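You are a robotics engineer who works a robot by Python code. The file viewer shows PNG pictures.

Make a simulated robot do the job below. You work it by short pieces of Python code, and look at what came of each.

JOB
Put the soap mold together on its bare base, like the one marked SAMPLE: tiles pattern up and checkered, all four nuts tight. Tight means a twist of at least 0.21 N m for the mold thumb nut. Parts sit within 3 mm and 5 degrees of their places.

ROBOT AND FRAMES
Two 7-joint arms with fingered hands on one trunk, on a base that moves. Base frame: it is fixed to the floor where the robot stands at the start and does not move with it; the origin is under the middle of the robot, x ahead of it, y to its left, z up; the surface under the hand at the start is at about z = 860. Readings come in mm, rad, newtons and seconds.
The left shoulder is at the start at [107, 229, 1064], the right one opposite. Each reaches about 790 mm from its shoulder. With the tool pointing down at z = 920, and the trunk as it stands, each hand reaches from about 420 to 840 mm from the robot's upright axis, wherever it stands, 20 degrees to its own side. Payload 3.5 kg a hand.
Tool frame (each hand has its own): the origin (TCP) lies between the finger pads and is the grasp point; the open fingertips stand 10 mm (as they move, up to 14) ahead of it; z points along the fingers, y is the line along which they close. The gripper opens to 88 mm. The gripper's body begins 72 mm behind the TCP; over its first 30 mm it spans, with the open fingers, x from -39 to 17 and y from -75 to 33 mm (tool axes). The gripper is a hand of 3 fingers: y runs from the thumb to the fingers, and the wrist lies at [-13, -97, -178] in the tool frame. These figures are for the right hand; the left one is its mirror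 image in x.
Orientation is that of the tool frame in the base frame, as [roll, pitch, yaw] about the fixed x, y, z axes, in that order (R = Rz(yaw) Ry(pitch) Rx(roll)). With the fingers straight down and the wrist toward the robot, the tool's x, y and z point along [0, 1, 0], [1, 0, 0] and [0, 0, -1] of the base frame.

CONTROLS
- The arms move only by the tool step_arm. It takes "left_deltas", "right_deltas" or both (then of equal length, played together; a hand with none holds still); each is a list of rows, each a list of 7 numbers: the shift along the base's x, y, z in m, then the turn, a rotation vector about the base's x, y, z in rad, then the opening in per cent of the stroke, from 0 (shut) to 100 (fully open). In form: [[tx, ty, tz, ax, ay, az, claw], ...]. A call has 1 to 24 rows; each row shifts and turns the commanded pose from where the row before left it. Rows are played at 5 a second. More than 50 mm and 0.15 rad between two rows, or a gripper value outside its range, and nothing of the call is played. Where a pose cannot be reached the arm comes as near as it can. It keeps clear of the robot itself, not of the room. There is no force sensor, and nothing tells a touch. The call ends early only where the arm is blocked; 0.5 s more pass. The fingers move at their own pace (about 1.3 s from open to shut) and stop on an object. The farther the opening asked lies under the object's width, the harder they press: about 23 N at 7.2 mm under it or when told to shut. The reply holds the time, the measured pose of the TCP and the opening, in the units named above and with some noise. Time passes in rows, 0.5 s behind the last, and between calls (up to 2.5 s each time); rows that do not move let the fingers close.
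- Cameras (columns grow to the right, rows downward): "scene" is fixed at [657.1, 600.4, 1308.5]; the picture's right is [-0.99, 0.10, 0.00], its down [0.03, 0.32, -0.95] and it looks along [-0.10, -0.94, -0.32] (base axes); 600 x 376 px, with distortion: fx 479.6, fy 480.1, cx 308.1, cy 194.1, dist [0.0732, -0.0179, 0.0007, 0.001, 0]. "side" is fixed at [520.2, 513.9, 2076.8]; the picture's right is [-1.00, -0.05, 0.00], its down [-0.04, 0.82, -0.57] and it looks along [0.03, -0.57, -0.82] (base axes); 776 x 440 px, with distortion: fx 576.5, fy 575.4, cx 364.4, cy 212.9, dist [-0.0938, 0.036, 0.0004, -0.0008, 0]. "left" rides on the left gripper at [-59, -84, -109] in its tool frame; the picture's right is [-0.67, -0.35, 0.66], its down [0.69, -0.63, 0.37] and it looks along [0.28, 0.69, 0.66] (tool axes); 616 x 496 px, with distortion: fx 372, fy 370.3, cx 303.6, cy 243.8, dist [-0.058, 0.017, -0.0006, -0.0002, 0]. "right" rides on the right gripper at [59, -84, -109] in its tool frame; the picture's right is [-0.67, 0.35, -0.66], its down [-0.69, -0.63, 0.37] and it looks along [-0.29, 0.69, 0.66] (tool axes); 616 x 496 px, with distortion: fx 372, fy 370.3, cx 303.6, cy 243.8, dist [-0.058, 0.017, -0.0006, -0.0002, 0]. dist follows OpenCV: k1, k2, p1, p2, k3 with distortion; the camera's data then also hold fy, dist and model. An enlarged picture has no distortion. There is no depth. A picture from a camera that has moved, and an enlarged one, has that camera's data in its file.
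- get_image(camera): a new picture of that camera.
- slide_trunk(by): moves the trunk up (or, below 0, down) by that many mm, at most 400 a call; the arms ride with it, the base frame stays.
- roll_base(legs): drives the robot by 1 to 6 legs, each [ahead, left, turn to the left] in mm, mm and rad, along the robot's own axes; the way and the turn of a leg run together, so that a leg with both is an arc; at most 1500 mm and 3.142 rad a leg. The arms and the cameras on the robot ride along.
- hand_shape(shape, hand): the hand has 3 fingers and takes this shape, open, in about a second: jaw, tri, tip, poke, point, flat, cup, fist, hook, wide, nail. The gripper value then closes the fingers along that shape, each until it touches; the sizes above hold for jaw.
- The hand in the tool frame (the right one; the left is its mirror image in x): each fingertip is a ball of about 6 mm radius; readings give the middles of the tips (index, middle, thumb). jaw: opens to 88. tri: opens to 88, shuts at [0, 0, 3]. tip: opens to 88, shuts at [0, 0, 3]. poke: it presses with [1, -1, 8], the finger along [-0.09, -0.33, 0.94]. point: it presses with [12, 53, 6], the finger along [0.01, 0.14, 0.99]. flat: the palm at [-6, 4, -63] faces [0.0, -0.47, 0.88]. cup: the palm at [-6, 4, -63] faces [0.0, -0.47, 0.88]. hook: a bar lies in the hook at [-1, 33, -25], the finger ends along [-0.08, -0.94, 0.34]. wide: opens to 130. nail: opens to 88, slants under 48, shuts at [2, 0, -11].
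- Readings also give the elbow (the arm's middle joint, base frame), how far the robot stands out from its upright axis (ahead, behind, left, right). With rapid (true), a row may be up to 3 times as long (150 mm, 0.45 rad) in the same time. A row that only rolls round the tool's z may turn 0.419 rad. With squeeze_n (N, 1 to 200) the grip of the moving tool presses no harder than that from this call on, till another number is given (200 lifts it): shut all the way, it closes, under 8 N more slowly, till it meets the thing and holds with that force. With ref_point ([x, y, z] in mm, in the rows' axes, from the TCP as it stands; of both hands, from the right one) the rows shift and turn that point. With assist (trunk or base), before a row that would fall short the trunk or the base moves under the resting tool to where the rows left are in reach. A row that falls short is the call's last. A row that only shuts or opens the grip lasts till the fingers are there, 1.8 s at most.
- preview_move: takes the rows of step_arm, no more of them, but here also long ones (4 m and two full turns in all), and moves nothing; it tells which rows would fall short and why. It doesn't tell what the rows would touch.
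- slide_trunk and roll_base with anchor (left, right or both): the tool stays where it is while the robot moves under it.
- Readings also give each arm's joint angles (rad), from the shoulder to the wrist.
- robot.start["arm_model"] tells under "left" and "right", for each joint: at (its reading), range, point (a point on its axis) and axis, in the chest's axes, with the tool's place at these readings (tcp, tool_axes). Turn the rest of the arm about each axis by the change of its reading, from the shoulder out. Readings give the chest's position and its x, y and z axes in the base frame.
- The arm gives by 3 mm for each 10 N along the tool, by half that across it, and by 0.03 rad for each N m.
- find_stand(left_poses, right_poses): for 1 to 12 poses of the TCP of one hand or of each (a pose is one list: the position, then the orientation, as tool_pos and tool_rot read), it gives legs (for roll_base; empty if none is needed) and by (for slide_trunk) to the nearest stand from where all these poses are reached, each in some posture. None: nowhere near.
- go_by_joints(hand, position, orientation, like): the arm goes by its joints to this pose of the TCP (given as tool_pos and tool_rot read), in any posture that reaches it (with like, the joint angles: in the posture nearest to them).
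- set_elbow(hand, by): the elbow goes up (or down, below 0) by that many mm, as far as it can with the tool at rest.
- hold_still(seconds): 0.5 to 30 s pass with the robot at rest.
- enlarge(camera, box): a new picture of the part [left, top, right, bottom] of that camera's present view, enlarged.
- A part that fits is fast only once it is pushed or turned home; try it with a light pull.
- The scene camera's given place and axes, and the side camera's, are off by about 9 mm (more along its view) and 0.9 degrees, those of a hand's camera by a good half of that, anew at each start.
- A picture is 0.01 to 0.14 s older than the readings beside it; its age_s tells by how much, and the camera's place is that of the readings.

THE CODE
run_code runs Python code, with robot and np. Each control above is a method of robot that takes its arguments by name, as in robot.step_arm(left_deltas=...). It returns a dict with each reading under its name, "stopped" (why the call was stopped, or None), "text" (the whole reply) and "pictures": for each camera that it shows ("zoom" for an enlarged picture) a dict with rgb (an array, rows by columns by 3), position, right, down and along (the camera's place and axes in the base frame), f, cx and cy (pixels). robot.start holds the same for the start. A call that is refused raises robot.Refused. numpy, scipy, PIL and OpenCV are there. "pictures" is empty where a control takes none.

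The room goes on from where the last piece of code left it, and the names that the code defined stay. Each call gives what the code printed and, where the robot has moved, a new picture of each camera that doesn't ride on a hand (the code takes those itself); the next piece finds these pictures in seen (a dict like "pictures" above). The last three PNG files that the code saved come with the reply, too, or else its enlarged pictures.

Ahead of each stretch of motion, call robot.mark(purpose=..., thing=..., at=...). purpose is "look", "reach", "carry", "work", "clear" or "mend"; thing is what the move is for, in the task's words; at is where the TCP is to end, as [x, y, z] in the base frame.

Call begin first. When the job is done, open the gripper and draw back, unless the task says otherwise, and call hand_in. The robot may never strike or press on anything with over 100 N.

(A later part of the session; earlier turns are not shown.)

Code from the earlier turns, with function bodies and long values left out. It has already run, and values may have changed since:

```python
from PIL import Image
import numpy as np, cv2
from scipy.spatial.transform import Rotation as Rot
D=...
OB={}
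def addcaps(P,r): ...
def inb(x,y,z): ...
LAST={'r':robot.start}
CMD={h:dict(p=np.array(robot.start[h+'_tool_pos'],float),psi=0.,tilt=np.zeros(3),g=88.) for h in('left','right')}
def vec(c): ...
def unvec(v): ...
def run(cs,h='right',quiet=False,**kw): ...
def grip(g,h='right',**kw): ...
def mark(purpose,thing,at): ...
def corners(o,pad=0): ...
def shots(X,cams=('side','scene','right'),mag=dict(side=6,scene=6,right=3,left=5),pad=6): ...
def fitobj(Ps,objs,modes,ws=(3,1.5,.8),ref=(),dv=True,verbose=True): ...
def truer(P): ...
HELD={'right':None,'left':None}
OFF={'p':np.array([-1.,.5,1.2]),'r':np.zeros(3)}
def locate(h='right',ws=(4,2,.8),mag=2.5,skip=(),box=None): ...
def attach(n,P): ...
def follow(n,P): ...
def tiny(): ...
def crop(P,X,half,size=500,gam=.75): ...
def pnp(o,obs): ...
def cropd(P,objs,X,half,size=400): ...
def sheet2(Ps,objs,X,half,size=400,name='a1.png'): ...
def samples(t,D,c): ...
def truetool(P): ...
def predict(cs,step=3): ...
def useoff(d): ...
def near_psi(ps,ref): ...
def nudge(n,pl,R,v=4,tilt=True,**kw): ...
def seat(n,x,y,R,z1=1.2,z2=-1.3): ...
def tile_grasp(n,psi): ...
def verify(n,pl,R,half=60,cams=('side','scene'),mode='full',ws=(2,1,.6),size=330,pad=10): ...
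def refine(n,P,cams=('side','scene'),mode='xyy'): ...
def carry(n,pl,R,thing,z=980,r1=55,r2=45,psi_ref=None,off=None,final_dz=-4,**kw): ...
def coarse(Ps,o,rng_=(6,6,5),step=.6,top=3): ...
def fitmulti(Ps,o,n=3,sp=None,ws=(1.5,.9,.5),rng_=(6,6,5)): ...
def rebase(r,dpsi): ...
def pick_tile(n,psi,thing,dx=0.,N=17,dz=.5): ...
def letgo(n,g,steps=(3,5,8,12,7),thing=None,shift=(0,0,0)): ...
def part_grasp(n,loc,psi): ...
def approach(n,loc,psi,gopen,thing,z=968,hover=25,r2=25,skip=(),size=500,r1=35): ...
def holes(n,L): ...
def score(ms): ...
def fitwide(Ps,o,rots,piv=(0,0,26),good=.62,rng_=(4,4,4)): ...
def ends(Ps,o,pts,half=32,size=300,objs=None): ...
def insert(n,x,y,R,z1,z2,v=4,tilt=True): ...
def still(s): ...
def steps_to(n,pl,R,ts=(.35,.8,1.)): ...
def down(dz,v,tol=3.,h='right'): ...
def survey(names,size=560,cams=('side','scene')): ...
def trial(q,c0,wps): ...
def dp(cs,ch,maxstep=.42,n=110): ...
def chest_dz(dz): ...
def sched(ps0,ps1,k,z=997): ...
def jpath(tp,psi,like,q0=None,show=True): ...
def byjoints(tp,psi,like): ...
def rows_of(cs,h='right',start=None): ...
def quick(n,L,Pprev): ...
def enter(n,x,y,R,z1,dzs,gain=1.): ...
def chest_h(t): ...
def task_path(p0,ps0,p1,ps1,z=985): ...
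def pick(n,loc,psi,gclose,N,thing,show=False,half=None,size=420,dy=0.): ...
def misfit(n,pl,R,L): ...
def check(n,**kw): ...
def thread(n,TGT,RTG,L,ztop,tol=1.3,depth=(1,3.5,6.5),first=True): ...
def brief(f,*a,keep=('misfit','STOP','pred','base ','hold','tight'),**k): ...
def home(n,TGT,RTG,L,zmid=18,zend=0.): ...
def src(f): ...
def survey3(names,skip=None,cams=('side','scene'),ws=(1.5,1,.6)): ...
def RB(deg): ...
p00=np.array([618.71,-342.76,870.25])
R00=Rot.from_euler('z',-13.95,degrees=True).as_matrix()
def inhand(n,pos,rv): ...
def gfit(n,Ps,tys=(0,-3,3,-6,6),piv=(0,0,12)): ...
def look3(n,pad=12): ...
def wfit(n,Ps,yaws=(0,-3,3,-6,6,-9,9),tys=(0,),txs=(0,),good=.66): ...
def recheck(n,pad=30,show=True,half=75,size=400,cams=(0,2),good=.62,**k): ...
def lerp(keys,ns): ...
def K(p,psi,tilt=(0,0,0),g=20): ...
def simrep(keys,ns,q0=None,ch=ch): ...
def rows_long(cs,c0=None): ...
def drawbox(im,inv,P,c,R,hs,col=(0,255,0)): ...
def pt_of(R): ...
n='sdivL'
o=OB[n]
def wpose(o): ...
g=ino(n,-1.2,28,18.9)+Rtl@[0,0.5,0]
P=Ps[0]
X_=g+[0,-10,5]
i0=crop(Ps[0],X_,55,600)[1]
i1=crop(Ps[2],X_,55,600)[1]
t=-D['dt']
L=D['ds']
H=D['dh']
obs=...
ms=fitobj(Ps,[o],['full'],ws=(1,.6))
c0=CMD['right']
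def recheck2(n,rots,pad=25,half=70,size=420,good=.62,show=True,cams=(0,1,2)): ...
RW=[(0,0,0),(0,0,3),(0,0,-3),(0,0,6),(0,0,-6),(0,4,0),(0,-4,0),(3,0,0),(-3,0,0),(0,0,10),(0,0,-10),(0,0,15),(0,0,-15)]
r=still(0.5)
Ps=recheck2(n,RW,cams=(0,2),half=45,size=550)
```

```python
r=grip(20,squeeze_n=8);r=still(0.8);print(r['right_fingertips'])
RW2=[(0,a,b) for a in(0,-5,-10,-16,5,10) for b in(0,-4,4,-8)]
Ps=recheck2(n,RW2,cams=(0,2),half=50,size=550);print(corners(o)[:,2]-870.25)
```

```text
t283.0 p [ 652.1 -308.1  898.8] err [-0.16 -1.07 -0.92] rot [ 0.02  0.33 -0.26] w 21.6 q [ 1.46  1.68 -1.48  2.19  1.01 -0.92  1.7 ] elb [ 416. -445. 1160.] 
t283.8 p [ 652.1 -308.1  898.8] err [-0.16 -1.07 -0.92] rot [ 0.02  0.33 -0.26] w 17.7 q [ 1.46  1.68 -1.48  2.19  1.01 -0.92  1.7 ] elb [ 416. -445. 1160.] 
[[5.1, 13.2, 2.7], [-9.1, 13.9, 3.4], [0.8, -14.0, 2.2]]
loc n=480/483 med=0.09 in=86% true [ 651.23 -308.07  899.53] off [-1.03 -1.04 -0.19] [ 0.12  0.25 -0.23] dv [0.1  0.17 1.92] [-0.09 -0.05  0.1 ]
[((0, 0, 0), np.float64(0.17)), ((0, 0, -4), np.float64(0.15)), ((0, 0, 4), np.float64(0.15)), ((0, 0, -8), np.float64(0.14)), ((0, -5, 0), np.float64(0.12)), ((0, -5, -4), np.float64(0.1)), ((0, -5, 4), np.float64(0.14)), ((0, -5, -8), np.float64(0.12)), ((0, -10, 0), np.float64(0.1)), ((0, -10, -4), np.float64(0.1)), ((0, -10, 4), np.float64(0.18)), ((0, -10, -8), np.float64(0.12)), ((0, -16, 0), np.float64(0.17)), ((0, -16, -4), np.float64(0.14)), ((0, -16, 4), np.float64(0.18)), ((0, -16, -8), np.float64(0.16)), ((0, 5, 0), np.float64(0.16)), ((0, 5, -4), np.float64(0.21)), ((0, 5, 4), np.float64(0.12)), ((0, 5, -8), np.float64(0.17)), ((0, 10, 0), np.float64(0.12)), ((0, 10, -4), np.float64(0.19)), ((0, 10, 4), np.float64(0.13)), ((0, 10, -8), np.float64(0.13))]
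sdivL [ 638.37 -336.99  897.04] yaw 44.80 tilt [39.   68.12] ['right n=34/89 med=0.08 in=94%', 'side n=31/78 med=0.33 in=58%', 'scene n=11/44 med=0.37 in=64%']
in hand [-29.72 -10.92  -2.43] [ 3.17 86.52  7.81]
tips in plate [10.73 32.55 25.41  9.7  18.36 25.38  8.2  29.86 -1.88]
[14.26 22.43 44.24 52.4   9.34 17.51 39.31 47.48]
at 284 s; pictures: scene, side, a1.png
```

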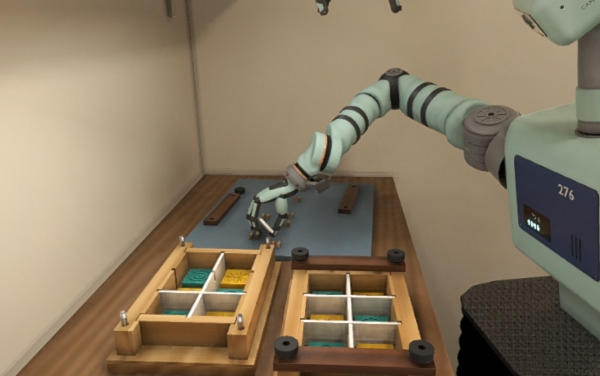

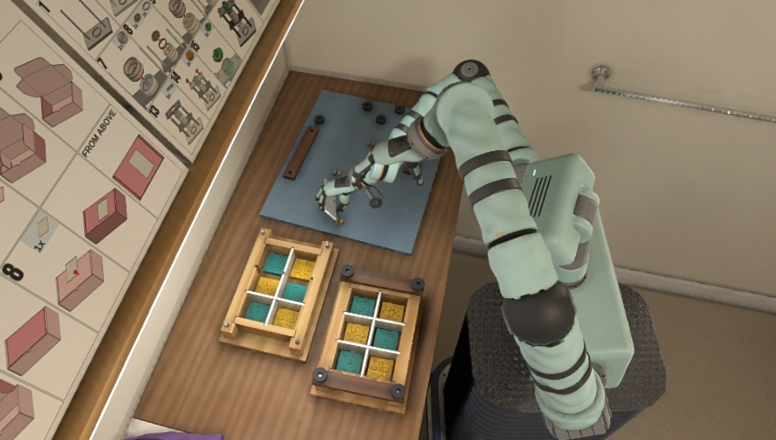

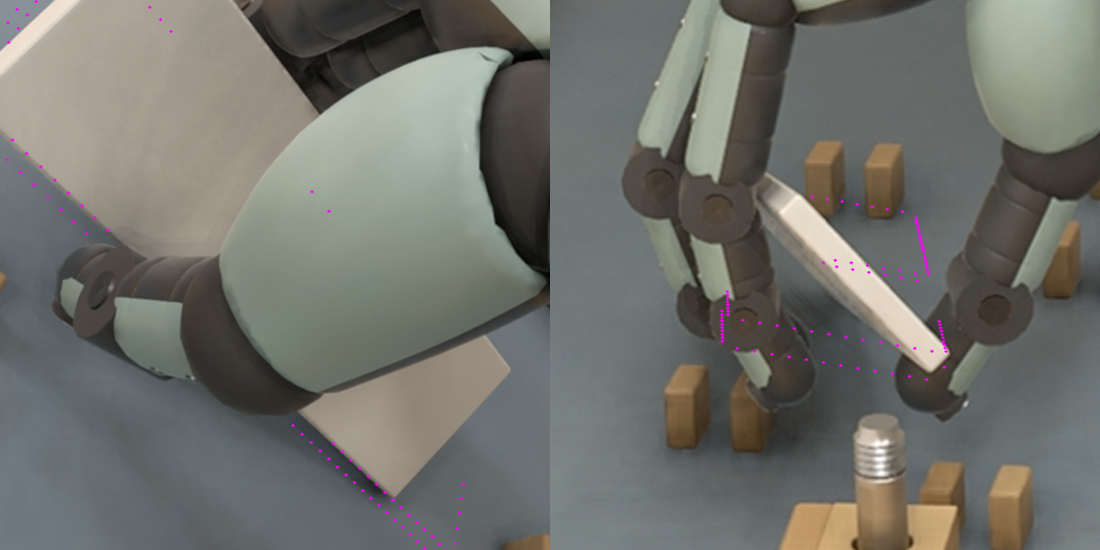

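```python
P=locate(skip=[n]);Ps=[P]+shots(corners(o,40),('side','scene'));rt=truer(P)
for Q in Ps: addcaps(Q,rt)
X_=P['tp']+[0,-20,5]
Image.fromarray(np.hstack([crop(Q,X_,h_,520)[0] for Q,h_ in zip(Ps,(85,85,45))])).save('a1.png');print(LAST['r']['right_fingertips'])
```

```text
loc n=480/483 med=0.09 in=87% true [ 651.24 -308.07  899.52] off [-1.02 -1.04 -0.2 ] [ 0.12  0.25 -0.23] dv [0.11 0.17 1.9 ] [-0.09 -0.04  0.1 ]
[[5.1, 13.2, 2.7], [-9.1, 13.9, 3.4], [0.8, -14.0, 2.2]]
at 284 s; pictures: a1.png
```

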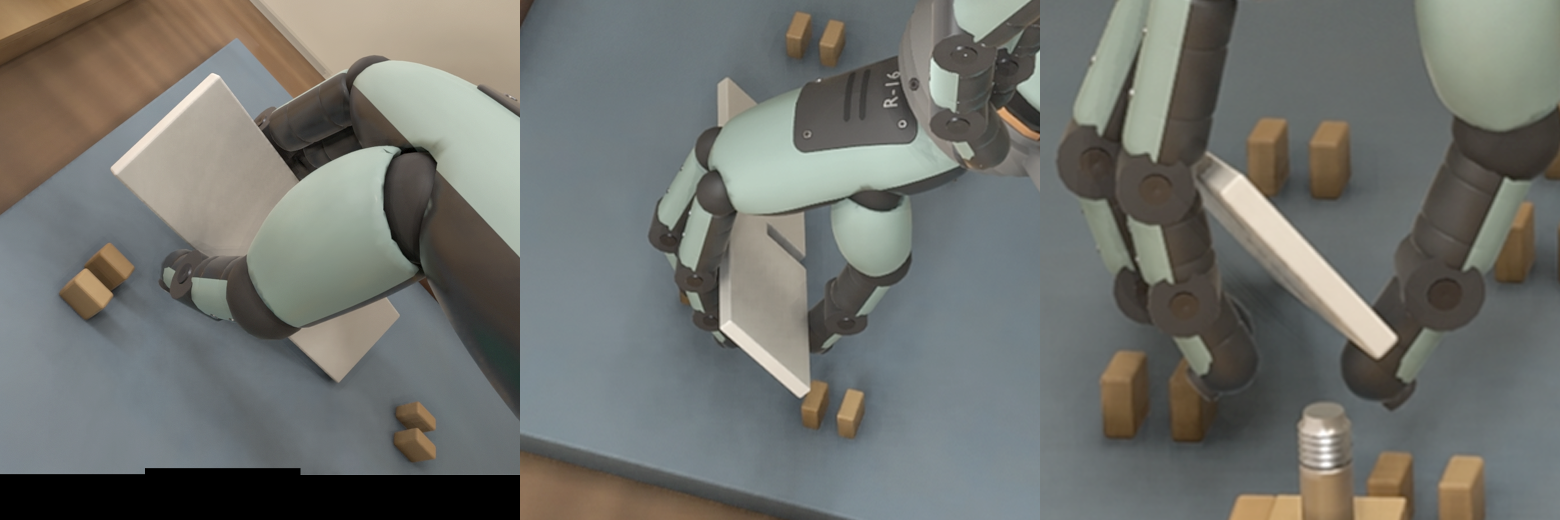

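```python
i0=crop(Ps[0],X_,85,520)[1];i1=crop(Ps[1],X_,85,520)[1];i2=crop(Ps[2],X_,45,520)[1]
obs=[(Ps[0],(t,L,H),i0((220,77))),(Ps[0],(t,L,0),i0((115,174))),(Ps[0],(t,-L,H),i0((400,315))),(Ps[0],(t,-L,0),i0((338,381))),
 (Ps[1],(t,L,H),i1((729-520,320))),(Ps[1],(t,L,0),i1((810-520,389))),(Ps[1],(t,-L,H),i1((726-520,78))),
 (Ps[2],(t,L,0),i2((1398-1040,342))),(Ps[2],(-t,L,0),i2((1380-1040,360))),(Ps[2],(t,L,H),i2((1243-1040,173)))]
o['R']=o['R']@Rot.from_euler('y',-30,degrees=True).as_matrix()
print(pnp(o,obs),pnp(o,obs));ms=fitobj(Ps,[o],['full'],ws=(1,.6));print(score(ms));attach(n,P)
print(o['R'],corners(o)-[0,0,870.25])
print('tips in plate',np.array([o['R'].T@(P['tp']+P['tR']@np.array(t_)-o['p']) for t_ in LAST['r']['right_fingertips']]))
print('plate axes in tool',o['hand'][1])
Image.fromarray(np.hstack([cropd(Q,[o],X_,h_,420) for Q,h_ in zip(Ps,(85,85,45))])).save('a2.png')
```

```text
0.8257907508037513 0.8259289089835528
sdivL [ 645.69 -334.63  892.02] yaw 20.63 tilt [21.85 35.97] ['right n=57/57 med=0.11 in=88%', 'side n=95/95 med=0.07 in=98%', 'scene n=22/22 med=0.09 in=64%']
0.7389313255457823
in hand [-27.5   -4.65   3.88] [ 9.1  49.25 12.94]
[[ 0.75 -0.11  0.65]
 [ 0.28  0.94 -0.17]
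 [-0.59  0.31  0.74]] [[ 651.39 -400.24    2.05]
 [ 675.88 -406.53   30.08]
 [ 636.1  -270.5    44.56]
 [ 660.59 -276.79   72.58]
 [ 655.28 -398.77   -1.02]
 [ 679.78 -405.07   27.  ]
 [ 639.99 -269.03   41.48]
 [ 664.48 -275.33   69.51]]
tips in plate [[18.88 29.34 12.85]
 [16.14 15.39 13.61]
 [ 0.23 28.92 -7.41]]
plate axes in tool [[ 0.26  0.96 -0.05]
 [ 0.63 -0.13  0.76]
 [ 0.73 -0.23 -0.64]]
at 284 s; pictures: a2.png
```

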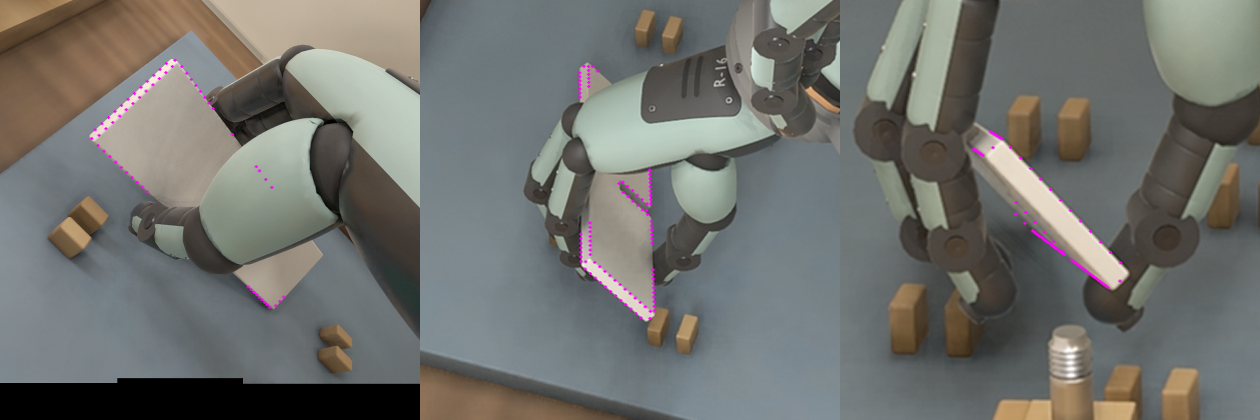

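```python
c0=CMD['right'];r=run([dict(c0,p=c0['p']+[0,0,d]) for d in (2.5,6,8)]);print(r['right_fingertips'])
RW3=[(0,0,0),(3,0,0),(-3,0,0),(0,0,3),(0,0,-3),(3,0,3),(-3,0,3),(3,0,-3),(0,4,0),(0,-4,0),(5,0,4),(-5,0,4)]
Ps=recheck2(n,RW3,pad=35,half=75,size=420);print(corners(o)[:,2]-870.25)
```

```text
t284.8 p [ 651.1 -308.3  907.1] err [-1.16 -1.27 -0.62] rot [ 0.02  0.33 -0.26] w 18.8 q [ 1.48  1.69 -1.47  2.19  1.04 -0.93  1.67] elb [ 413. -447. 1165.] 
[[5.8, 15.3, 3.7], [-9.6, 14.6, 3.9], [-0.4, -15.5, 2.1]]
loc n=510/515 med=0.08 in=86% true [ 650.9  -308.37  907.8 ] off [-1.36 -1.34  0.07] [ 0.15  0.26 -0.24] dv [-0.72 -0.27  1.62] [-0.06  0.01  0.06]
[((0, 0, 0), np.float64(0.52)), ((3, 0, 0), np.float64(0.28)), ((-3, 0, 0), np.float64(0.7))]
sdivL [ 644.57 -334.55  896.99] yaw 28.18 tilt [27.92 40.02] ['right n=55/55 med=0.11 in=78%', 'side n=90/91 med=0.05 in=89%', 'scene n=20/20 med=0.06 in=100%']
in hand [-27.52  -5.94   7.03] [11.57 55.8  15.94]
tips in plate [19.36 29.49 18.1  14.2  14.96 18.08 -0.24 28.45 -6.48]
[ 3.13 28.03 53.73 78.64 -0.26 24.64 50.35 75.25]
at 285 s; pictures: scene, side, a1.png
```

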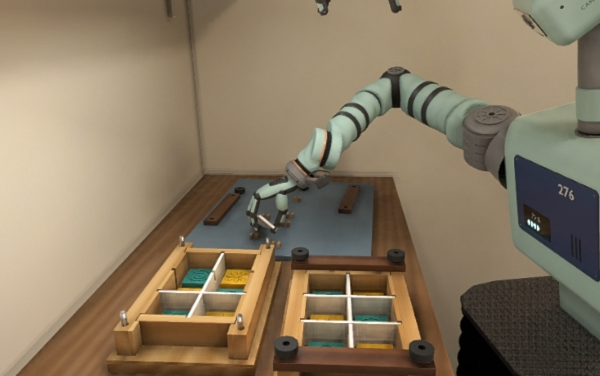

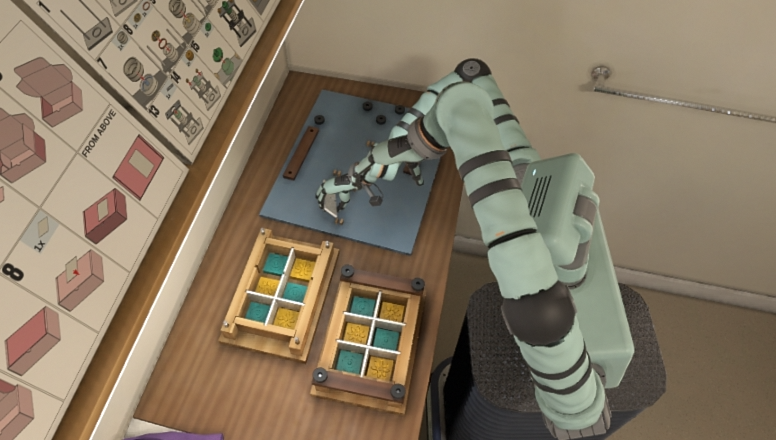

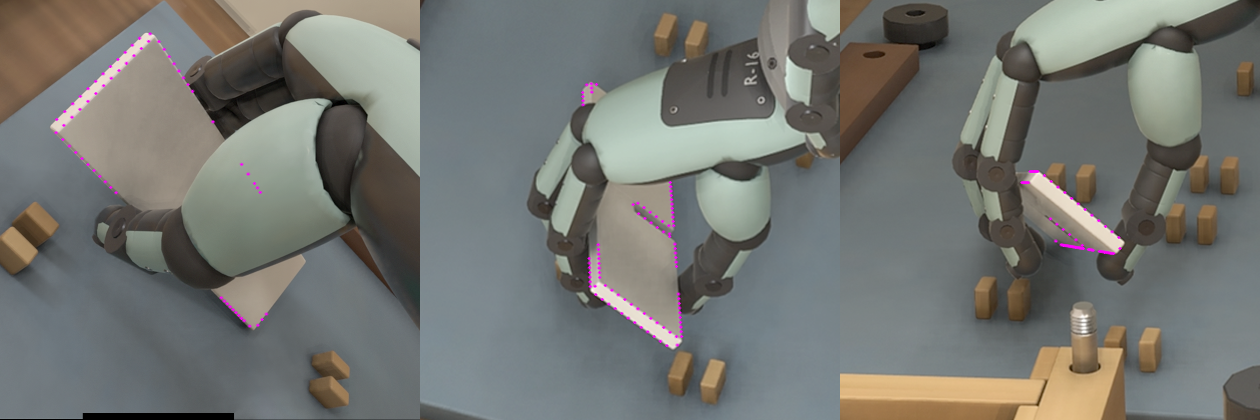

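```python
def hf(X): return (np.array(X)-p00)@R00
print(hf(corners(o)))
d=-o['R'][:,1]*27;c0=CMD['right'];print(d);mark('mend','short divider',c0['p']+OFF['p']+d)
pw,Rw=o['p'].copy(),o['R'].copy();hw=o['hand']
r=run([dict(c0,p=c0['p']+d*s) for s in (.08,.25,.5,.75,.92,1.)]);print(r['right_fingertips'])
P=locate(skip=[n]);Ps=[P]+shots(corners(o,45),('side','scene'));rt=truer(P)
for Q in Ps: addcaps(Q,rt)
X_=P['tp']+[0,-20,5]
Image.fromarray(np.hstack([cropd(Q,[o],X_,h_,500) for Q,h_ in zip(Ps,(85,85,55))])).save('a1.png')
```

```text
[[ 45.63 -46.3    3.13]
 [ 73.98 -45.47  28.03]
 [ -2.29  72.09  53.73]
 [ 26.07  72.92  78.64]
 [ 48.52 -43.68  -0.26]
 [ 76.88 -42.85  24.64]
 [  0.61  74.71  50.35]
 [ 28.97  75.54  75.25]]
[  3.53 -24.85  -9.95]
t286.4 p [ 655.3 -333.5  896.7] err [-0.49 -1.62 -1.08] rot [ 0.02  0.33 -0.26] w 18.8 q [ 1.44  1.72 -1.48  2.14  1.01 -0.83  1.6 ] elb [ 407. -453. 1162.] 
[[5.8, 15.3, 3.7], [-9.6, 14.6, 3.9], [-0.4, -15.5, 2.1]]
loc n=276/278 med=0.06 in=93% true [ 654.4  -333.06  897.25] off [-1.4  -1.18 -0.53] [ 0.14  0.22 -0.25] dv [-0.38 -0.12 -0.21] [-0.03 -0.03  0.02]
at 286 s; pictures: scene, side, a1.png
```

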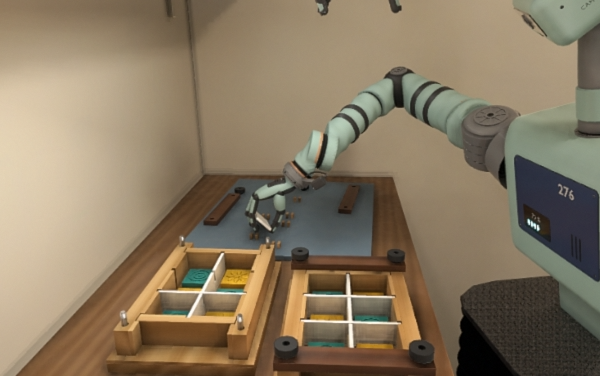

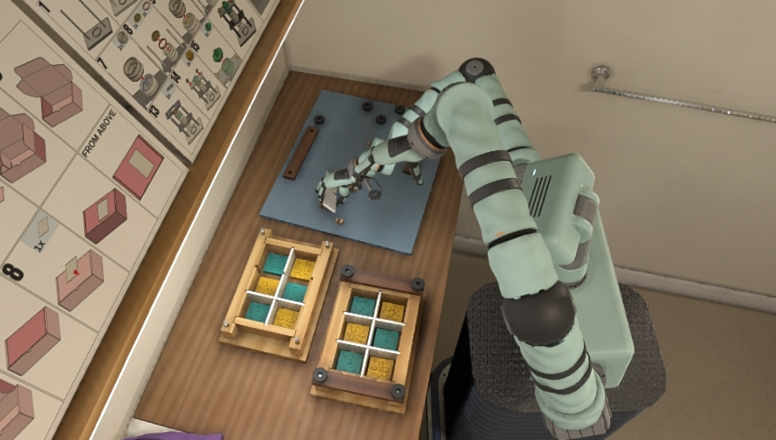

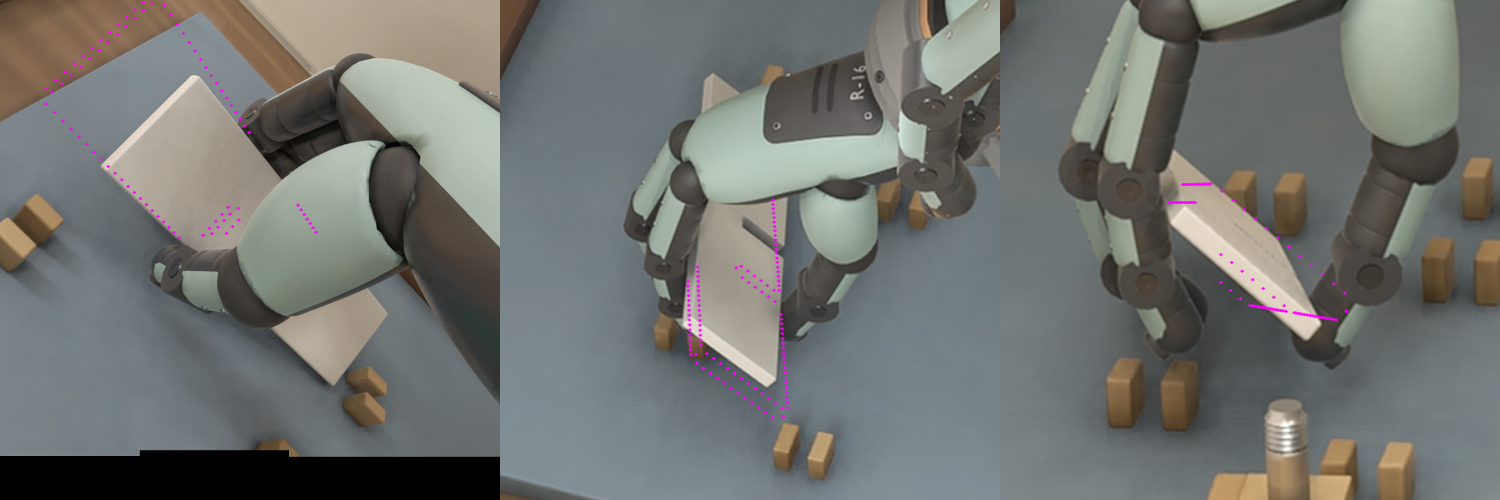

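```python
def guess_corner(n,P):
    # plate follows the hand, but is pitched about the thumb contact until its low corner is on the tray
    o=OB[n];follow(n,P);c=P['tp'];ax=np.cross(o['R'][:,1],[0,0,1.]);ax/=np.linalg.norm(ax)
    p0,R0=o['p'].copy(),o['R'].copy();b=None
    for a in np.arange(-25,25,.25):
        Q=Rot.from_rotvec(ax*np.radians(a)).as_matrix();o['R']=Q@R0;o['p']=c+Q@(p0-c);e=abs(corners(o)[:4+4:1][[0,1,4,5],2].min()-870)
        if b is None or e<b[0]: b=(e,o['p'].copy(),o['R'].copy())
    o['p'],o['R']=b[1],b[2]
def cfit(n,Ps,rots=None):
    o=OB[n];P=Ps[0];guess_corner(n,P)
    fitwide(Ps,o,rots or [(0,0,0),(0,4,0),(0,-4,0),(2,0,2),(-2,0,-2),(2,0,-2),(-2,0,2),(0,8,0),(0,-8,0),(4,0,-4),(-4,0,4),(0,14,0),(0,-14,0)],piv=o['R'].T@(P['tp']-o['p']),good=.64,rng_=(3,3,3));attach(n,P)
    print('corners(holder)',hf(corners(o))[4:].round(1).tolist())
    T=np.array([P['tp']+P['tR']@np.array(t_) for t_ in LAST['r']['right_fingertips']]);print('tips holder',hf(T).round(1).tolist(),'plate',((T-o['p'])@o['R']).round(1).tolist())
    X_=P['tp']+[0,-20,5];Image.fromarray(np.hstack([cropd(Q,[o],X_,h_,430) for Q,h_ in zip(Ps,(85,85,55))])).save('a1.png')
o['hand']=hw;cfit(n,Ps)
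```

```text
[((0, 0, 0), np.float64(0.56)), ((0, 4, 0), np.float64(0.49)), ((0, -4, 0), np.float64(0.57)), ((2, 0, 2), np.float64(0.57)), ((-2, 0, -2), np.float64(0.68))]
sdivL [ 645.61 -360.63  889.52] yaw 17.95 tilt [20.16 42.54] ['right n=62/62 med=0.21 in=77%', 'side n=85/85 med=0.08 in=89%', 'scene n=26/27 med=0.05 in=100%']
in hand [-28.7   -7.79   3.48] [ 6.87 54.87  9.23]
corners(holder) [[51.5, -73.2, -0.6], [79.1, -72.1, 25.1], [12.5, 53.5, 35.6], [40.1, 54.6, 61.4]]
tips holder [[46.6, 26.7, 26.3], [48.8, 11.6, 24.3], [17.5, 15.3, 22.5]] plate [[19.8, 31.9, 17.8], [16.6, 16.8, 17.6], [-0.1, 28.7, -6.4]]
at 286 s; pictures: a1.png
```

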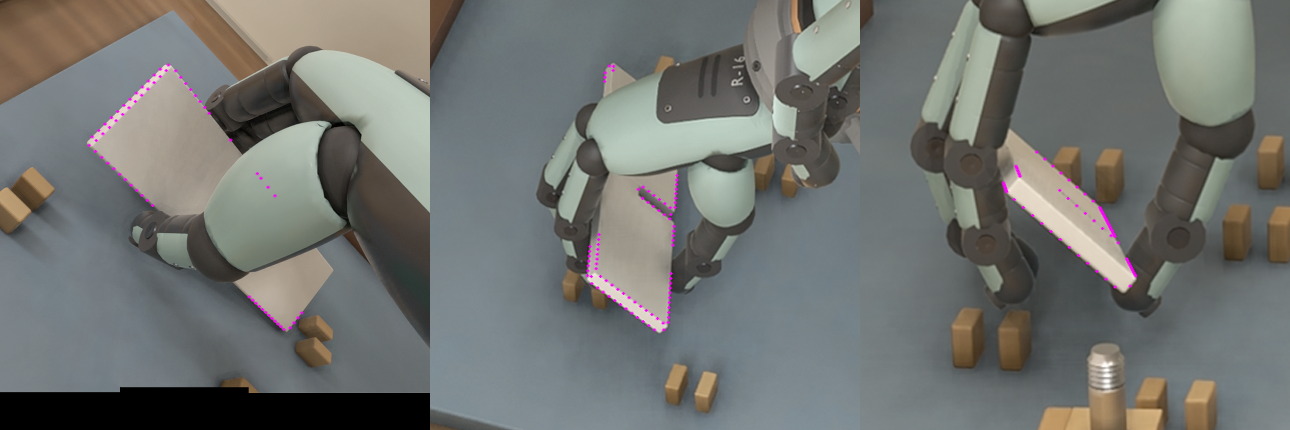

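```python
def tool_cmd(thumb_h,Rtl,tip,g):
    # command for the thumb tip centre at thumb_h (holder frame) and true tool axes Rtl
    pt=p00+R00@np.array(thumb_h,float)-Rtl@np.array(tip,float);ps,tl=pt_of(Rot.from_rotvec(-np.radians(OFF['r'])).as_matrix()@Rtl)
    return K(pt-OFF['p'],near_psi(ps,CMD['right']['psi']),tl,g)
P=Ps[0];Rn=Rot.from_euler('z',-10,degrees=True).as_matrix()@P['tR']
c1=tool_cmd((13.5,29,21),Rn,LAST['r']['right_fingertips'][2],CMD['right']['g']);c0=CMD['right'];print(c0,c1)
mark('mend','short divider',c1['p']+OFF['p'])
r=run([unvec(vec(c0)+(vec(c1)-vec(c0))*s)|{'g':c0['g']} for s in (.1,.3,.55,.8,.95,1.)]);print(r['right_fingertips'])
def look_c(n,pad=45):
    P=locate(skip=[n]);follow(n,P);Ps=[P]+shots(corners(OB[n],pad),('side','scene'));rt=truer(P)
    for Q in Ps: addcaps(Q,rt)
    return Ps
Ps=look_c(n);cfit(n,Ps)
```

```text
{'p': array([ 655.79, -331.88,  897.78]), 'psi': -4.043720892537258, 'tilt': array([ 0.1 , -0.16,  0.01]), 'g': 20} {'p': array([ 654.77, -320.24,  896.24]), 'psi': -14.050089287268577, 'tilt': array([ 0.07, -0.18,  0.01]), 'g': 20}
t287.8 p [ 653.6 -322.1  896.3] err [-1.17 -1.86  0.06] rot [-0.09  0.03 -0.04] w 19.4 q [ 1.44  1.66 -1.46  2.19  1.01 -1.1   1.91] elb [ 422. -444. 1155.] 
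[[5.8, 15.3, 3.7], [-9.5, 15.9, 2.3], [0.5, -16.0, 2.2]]
loc n=250/252 med=0.05 in=92% true [ 652.96 -322.18  895.71] off [-1.81 -1.95 -0.54] [ 0.08  0.05 -0.03] dv [-1.03 -0.19  1.52] [0.05 0.03 0.06]
[((0, 0, 0), np.float64(0.16)), ((0, 4, 0), np.float64(0.17)), ((0, -4, 0), np.float64(0.18)), ((2, 0, 2), np.float64(0.19)), ((-2, 0, -2), np.float64(0.15)), ((2, 0, -2), np.float64(0.13)), ((-2, 0, 2), np.float64(0.19)), ((0, 8, 0), np.float64(0.14)), ((0, -8, 0), np.float64(0.19)), ((4, 0, -4), np.float64(0.11)), ((-4, 0, 4), np.float64(0.19)), ((0, 14, 0), np.float64(0.12)), ((0, -14, 0), np.float64(0.16))]
sdivL [ 641.18 -347.91  887.14] yaw 6.24 tilt [15.67 39.27] ['right n=15/60 med=0.06 in=87%', 'side n=51/89 med=0.28 in=65%', 'scene n=18/50 med=0.30 in=56%']
in hand [-28.49  -6.42   4.56] [ 3.78 50.95 10.4 ]
corners(holder) [[36.1, -65.0, 0.4], [61.5, -67.0, 28.3], [13.7, 67.2, 30.1], [39.0, 65.2, 58.1]]
tips holder [[43.9, 34.4, 24.8], [44.5, 19.0, 24.6], [12.8, 29.0, 20.9]] plate [[19.1, 31.0, 18.0], [15.5, 16.1, 19.1], [-2.3, 30.0, -5.4]]
at 288 s; pictures: scene, side, a1.png
```

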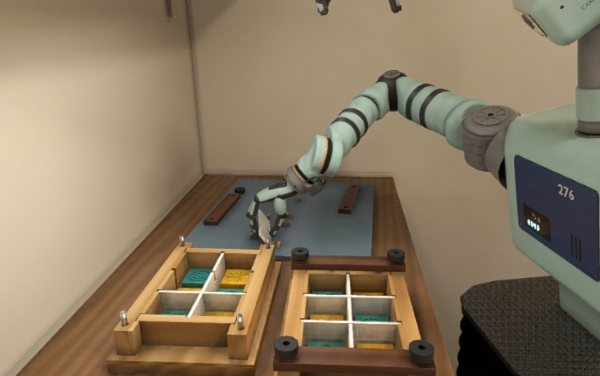

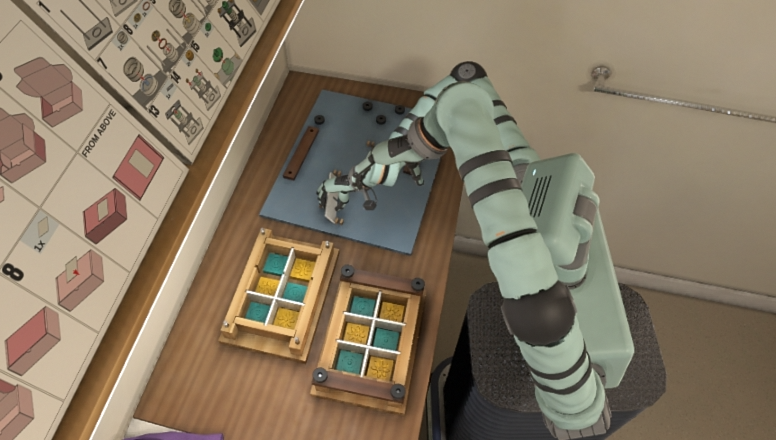

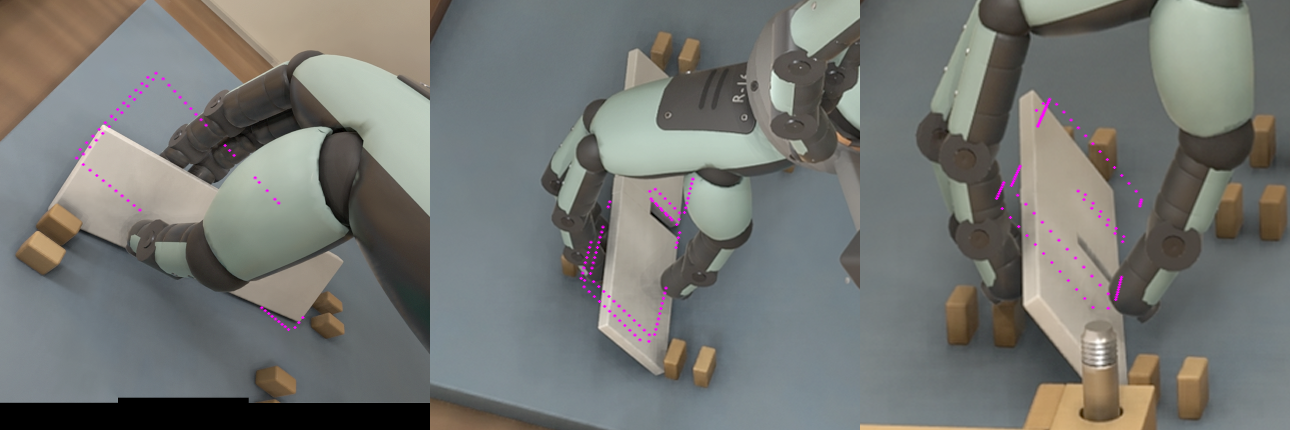

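```python
P=locate(skip=[n]);Ps=[P]+shots(corners(o,45),('side','scene'));rt=truer(P)
for Q in Ps: addcaps(Q,rt)
X_=P['tp']+[0,-20,5]
i0=crop(Ps[0],X_,85,430)[1];i1=crop(Ps[1],X_,85,430)[1];i2=crop(Ps[2],X_,55,430)[1]
obs=[(Ps[0],(t,L,H),i0((103,130))),(Ps[0],(t,-L,H),i0((343,262))),(Ps[0],(t,-L,0),i0((296,321))),
 (Ps[1],(t,L,H),i1((608-430,324))),(Ps[1],(t,L,0),i1((666-430,371))),(Ps[1],(t,-L,H),i1((637-430,48))),
 (Ps[2],(t,L,H),i2((1038-860,295))),(Ps[2],(t,-L,H),i2((1032-860,90)))]
print(pnp(o,obs),pnp(o,obs));ms=fitobj(Ps,[o],['full'],ws=(1.5,1,.6));print(score(ms));attach(n,P)
def report(n,P):
    o=OB[n];print('corners(holder)',hf(corners(o))[4:].round(1).tolist(),'elev %.1f'%np.degrees(np.arcsin(o['R'][2,2])),'yaw %.1f'%np.degrees(np.arctan2(-(R00.T@o['R'])[0,1],(R00.T@o['R'])[1,1])))
    T=np.array([P['tp']+P['tR']@np.array(t_) for t_ in LAST['r']['right_fingertips']]);print('tips holder',hf(T).round(1).tolist(),'plate',((T-o['p'])@o['R']).round(1).tolist())
report(n,P)
Image.fromarray(np.hstack([cropd(Q,[o],X_,h_,500) for Q,h_ in zip(Ps,(85,85,55))])).save('a1.png')
```

```text
loc n=249/252 med=0.05 in=93% true [ 653.09 -322.21  895.66] off [-1.68 -1.97 -0.59] [ 0.06  0.06 -0.04] dv [-0.87 -0.17  1.47] [0.04 0.04 0.06]
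0.8121440027079113 0.8120209037493941
sdivL [ 643.72 -355.41  870.69] yaw 0.14 tilt [ 0.29 33.35] ['right n=63/69 med=0.28 in=75%', 'side n=87/87 med=0.20 in=84%', 'scene n=89/89 med=0.14 in=97%']
0.5723623287835137
in hand [-36.96  -4.86  20.59] [-8.77 42.83 11.8 ]
corners(holder) [[45.9, -72.4, -1.3], [66.1, -67.5, 30.2], [12.9, 61.0, -0.7], [33.1, 65.8, 30.8]] elev 56.6 yaw 13.9
tips holder [[44.0, 34.4, 24.8], [44.6, 19.0, 24.6], [12.9, 29.0, 20.8]] plate [[8.4, 35.5, 34.5], [5.9, 20.5, 32.7], [-15.7, 37.8, 13.9]]
at 288 s; pictures: a1.png
```

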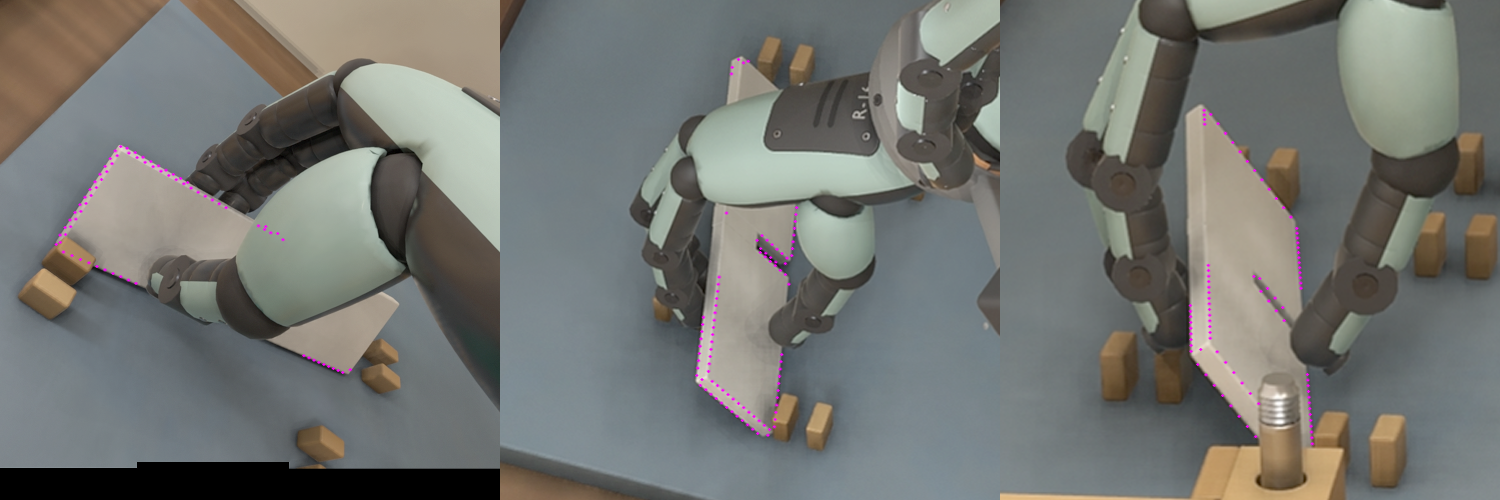

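```python
Cs=corners(o);Bp=(Cs[4]+Cs[6])/2;Bp[2]=870.25     # middle of the pivot edge
ey=Cs[6]-Cs[4];ey[2]=0;ey/=np.linalg.norm(ey);en=np.array([ey[1],-ey[0],0]);yw=np.degrees(np.arctan2(en[1],en[0]));print(Bp,yw)
UP=dict(p=Bp-2.6*en,R=np.column_stack([en,ey,[0,0,1.]]))
g=UP['p']+ey*25+[0,0,26.5]+en*0.3
c0=CMD['right'];c1=K(g-OFF['p'],yw,np.zeros(3),11);print(c1['p']-c0['p']);mark('mend','short divider',g)
r=run([unvec(vec(c0)+(vec(c1)-vec(c0))*s)|{'g':gg} for s,gg in zip((.08,.22,.42,.62,.8,.93,1.),(20,20,16,16,11,11,11))]);print(r['right_fingertips'])
HELD['right']=None
o['R']=UP['R']@Rot.from_euler('y',8,degrees=True).as_matrix();o['p']=UP['p'].copy()
Ps=look3(n,35);P=Ps[0];fitwide(Ps,o,[(0,0,0),(0,5,0),(0,-5,0),(0,0,3),(0,0,-3),(0,10,0),(0,-10,0),(0,5,3),(0,5,-3),(0,-16,0)],piv=(0,0,0),good=.64,rng_=(3,3,2));report(n,P)
Image.fromarray(np.hstack([cropd(Q,[o],P['tp']+[0,-15,0],h_,450) for Q,h_ in zip(Ps,(85,85,55))])).save('a1.png')
```

```text
[ 645.88 -355.4   870.25] -0.026420467732320634
[-9.5  -8.19  1.09]
t289.7 p [ 644.  -328.1  897.4] err [-1.27  0.33  0.06] rot [-0.   -0.03 -0.19] w 11.5 q [ 1.51  1.67 -1.47  2.1   1.33 -1.01  1.37] elb [ 418. -445. 1162.] 
[[4.8, 12.2, 3.0], [-9.4, 11.3, 2.9], [-0.1, -10.9, 3.0]]
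loc n=272/273 med=0.06 in=94% true [ 644.05 -329.41  896.69] off [-1.22 -0.98 -0.65] [ 0.04  0.08 -0.17] dv [-0.5  -0.91  1.55] [0.   0.06 0.11]
[((0, 0, 0), np.float64(0.79))]
sdivL [ 642.05 -356.41  870.71] yaw -1.80 tilt [ 0.05 10.54] ['right n=95/99 med=0.03 in=91%', 'side n=103/107 med=0.06 in=96%', 'scene n=135/135 med=0.06 in=97%']
corners(holder) [[42.9, -74.2, -0.1], [49.6, -72.8, 37.0], [14.0, 60.1, 0.0], [20.7, 61.5, 37.2]] elev 79.5 yaw 12.1
tips holder [[32.1, 26.6, 23.4], [34.6, 12.6, 23.5], [10.8, 16.4, 23.5]] plate [[8.8, 32.2, 25.0], [8.3, 18.0, 25.0], [-13.8, 26.7, 20.8]]
at 290 s; pictures: scene, side, a1.png
```

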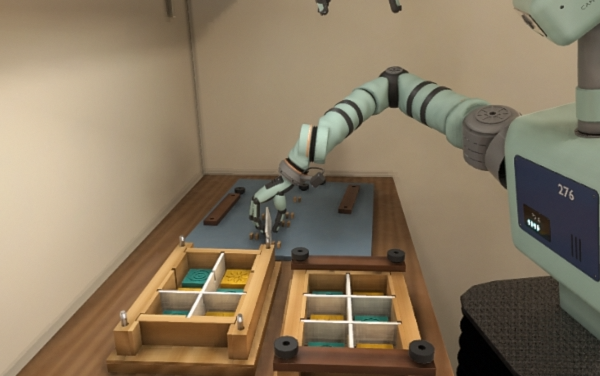

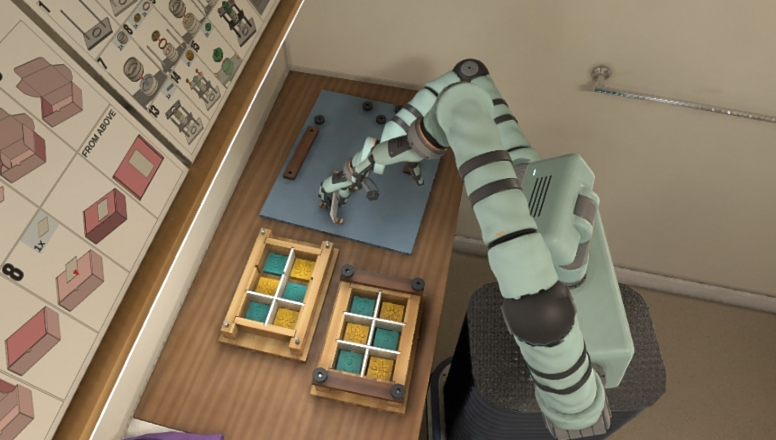

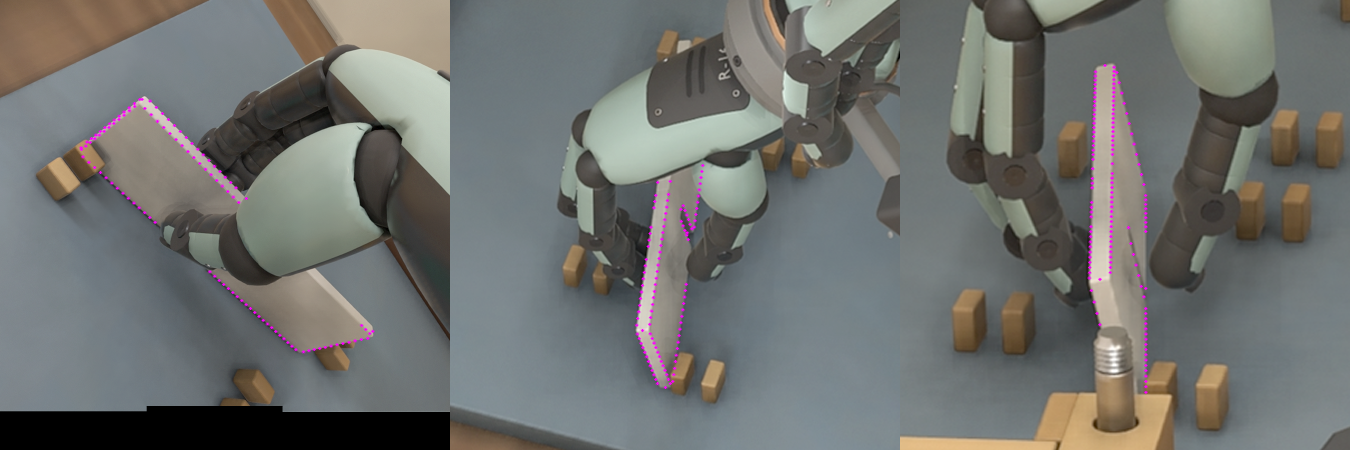

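```python
r=grip(1.5,squeeze_n=6);r=still(1.6);print(r['right_fingertips'])
o['R']=Rot.from_euler('z',-2.5,degrees=True).as_matrix();o['p']=np.array([642.0,-356.4,870.4])
Ps=look3(n,30);P=Ps[0];fitwide(Ps,o,[(0,0,0),(0,3,0),(0,-3,0),(0,0,2),(0,0,-2),(0,6,0),(0,-6,0)],piv=(0,25,0),good=.64,rng_=(3,3,2));attach(n,P);HELD['right']=n;report(n,P)
sheet2([Ps[0],Ps[2]],[o],corners(o).mean(0),70,420)
```

```text
t291.0 p [ 644.2 -327.9  897.4] err [-1.07  0.53  0.06] rot [-0.   -0.03 -0.19] w 0.4 q [ 1.51  1.67 -1.47  2.1   1.33 -1.01  1.37] elb [ 418. -445. 1164.] 
t292.6 p [ 644.3 -327.9  897.4] err [-0.97  0.53  0.06] rot [-0.   -0.03 -0.19] w 1.2 q [ 1.51  1.67 -1.47  2.1   1.33 -1.01  1.37] elb [ 418. -445. 1164.] 
[[4.8, 6.0, 3.6], [-8.6, 6.0, 2.9], [0.7, -6.7, 3.3]]
loc n=270/272 med=0.05 in=93% true [ 644.33 -329.28  896.78] off [-0.94 -0.85 -0.56] [ 0.04  0.08 -0.2 ] dv [-0.48 -0.82  1.64] [-0.01  0.06  0.1 ]
[((0, 0, 0), np.float64(0.79))]
sdivL [ 641.18 -356.18  870.54] yaw -4.30 tilt [0.08 2.  ] ['right n=126/130 med=0.03 in=98%', 'side n=90/96 med=0.09 in=94%', 'scene n=116/116 med=0.09 in=97%']
in hand [-26.94  -3.    26.23] [ 0.11  1.91 -4.07]
corners(holder) [[39.1, -74.9, 0.1], [40.4, -74.7, 37.8], [16.1, 60.5, 0.3], [17.4, 60.7, 38.0]] elev 88.0 yaw 9.6
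tips holder [[26.3, 25.3, 22.9], [29.5, 12.3, 23.6], [14.9, 18.4, 23.2]] plate [[6.0, 32.3, 22.8], [6.9, 18.9, 23.6], [-6.4, 27.3, 22.7]]
at 293 s; pictures: scene, side, a1.png
```

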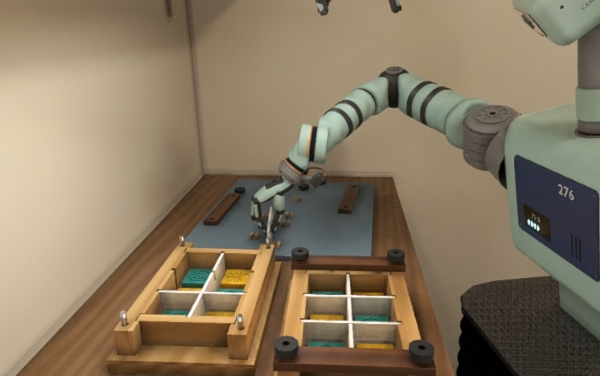

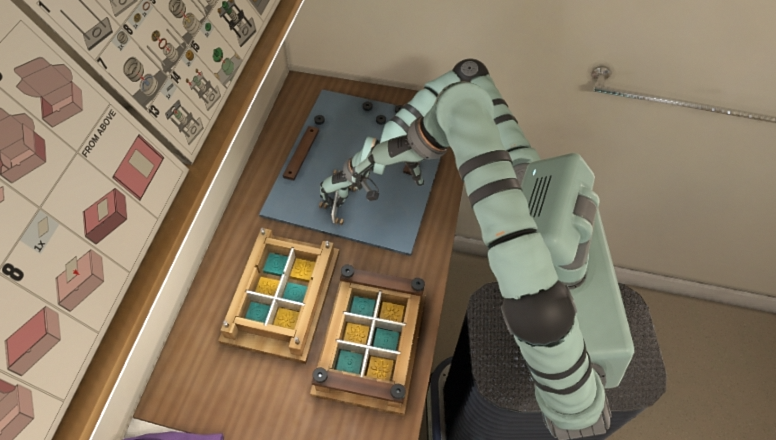

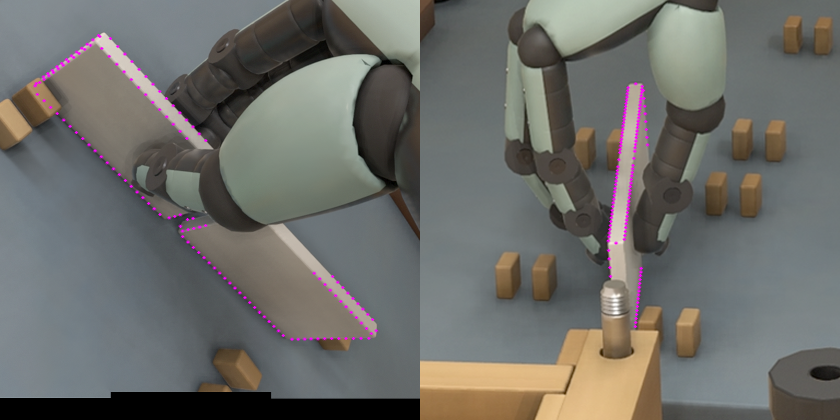

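```python
mark('carry','short divider',inb(-27,-33,26))
c0=CMD['right'];r=run([dict(c0,p=c0['p']+[0,0,d]) for d in (2.5,6)]);r=still(0.5);print(r['right_fingertips'])
Ps=recheck(n,show=False,tys=(0,-4,4),txs=(0,3));print(corners(o)[:,2]-870.25)
```

```text
t293.4 p [ 644.9 -329.9  903.7] err [-0.37 -1.47  0.36] rot [-0.   -0.03 -0.19] w 1.3 q [ 1.52  1.68 -1.47  2.1   1.35 -1.02  1.36] elb [ 420. -446. 1164.] 
t293.9 p [ 644.9 -330.   903.8] err [-0.37 -1.57  0.46] rot [-0.   -0.03 -0.19] w 1.3 q [ 1.52  1.68 -1.47  2.1   1.35 -1.02  1.36] elb [ 420. -446. 1164.] 
[[4.8, 6.0, 3.6], [-8.6, 6.0, 2.9], [0.7, -6.7, 3.3]]
loc n=300/300 med=0.05 in=93% true [ 644.6  -329.75  903.11] off [-0.67 -1.32 -0.23] [ 0.07  0.08 -0.21] dv [ 1.   -0.63 -0.11] [-0.15 -0.    0.  ]
[((0, 0, 0), np.float64(0.8))]
sdivL [ 641.75 -356.43  876.51] yaw -3.72 tilt [0.73 1.97] ['right n=128/128 med=0.03 in=94%', 'side n=91/96 med=0.08 in=96%', 'scene n=125/125 med=0.07 in=98%']
in hand [-26.73  -2.7   26.57] [ 0.73  1.87 -3.5 ]
IN BASE sdivL [ -57.23 -289.82   -3.49] yaw 6.45 tilt [0.51 2.04]
[ 5.47 43.2   7.23 44.96  5.3  43.02  7.06 44.78]
at 294 s; pictures: scene, side
```

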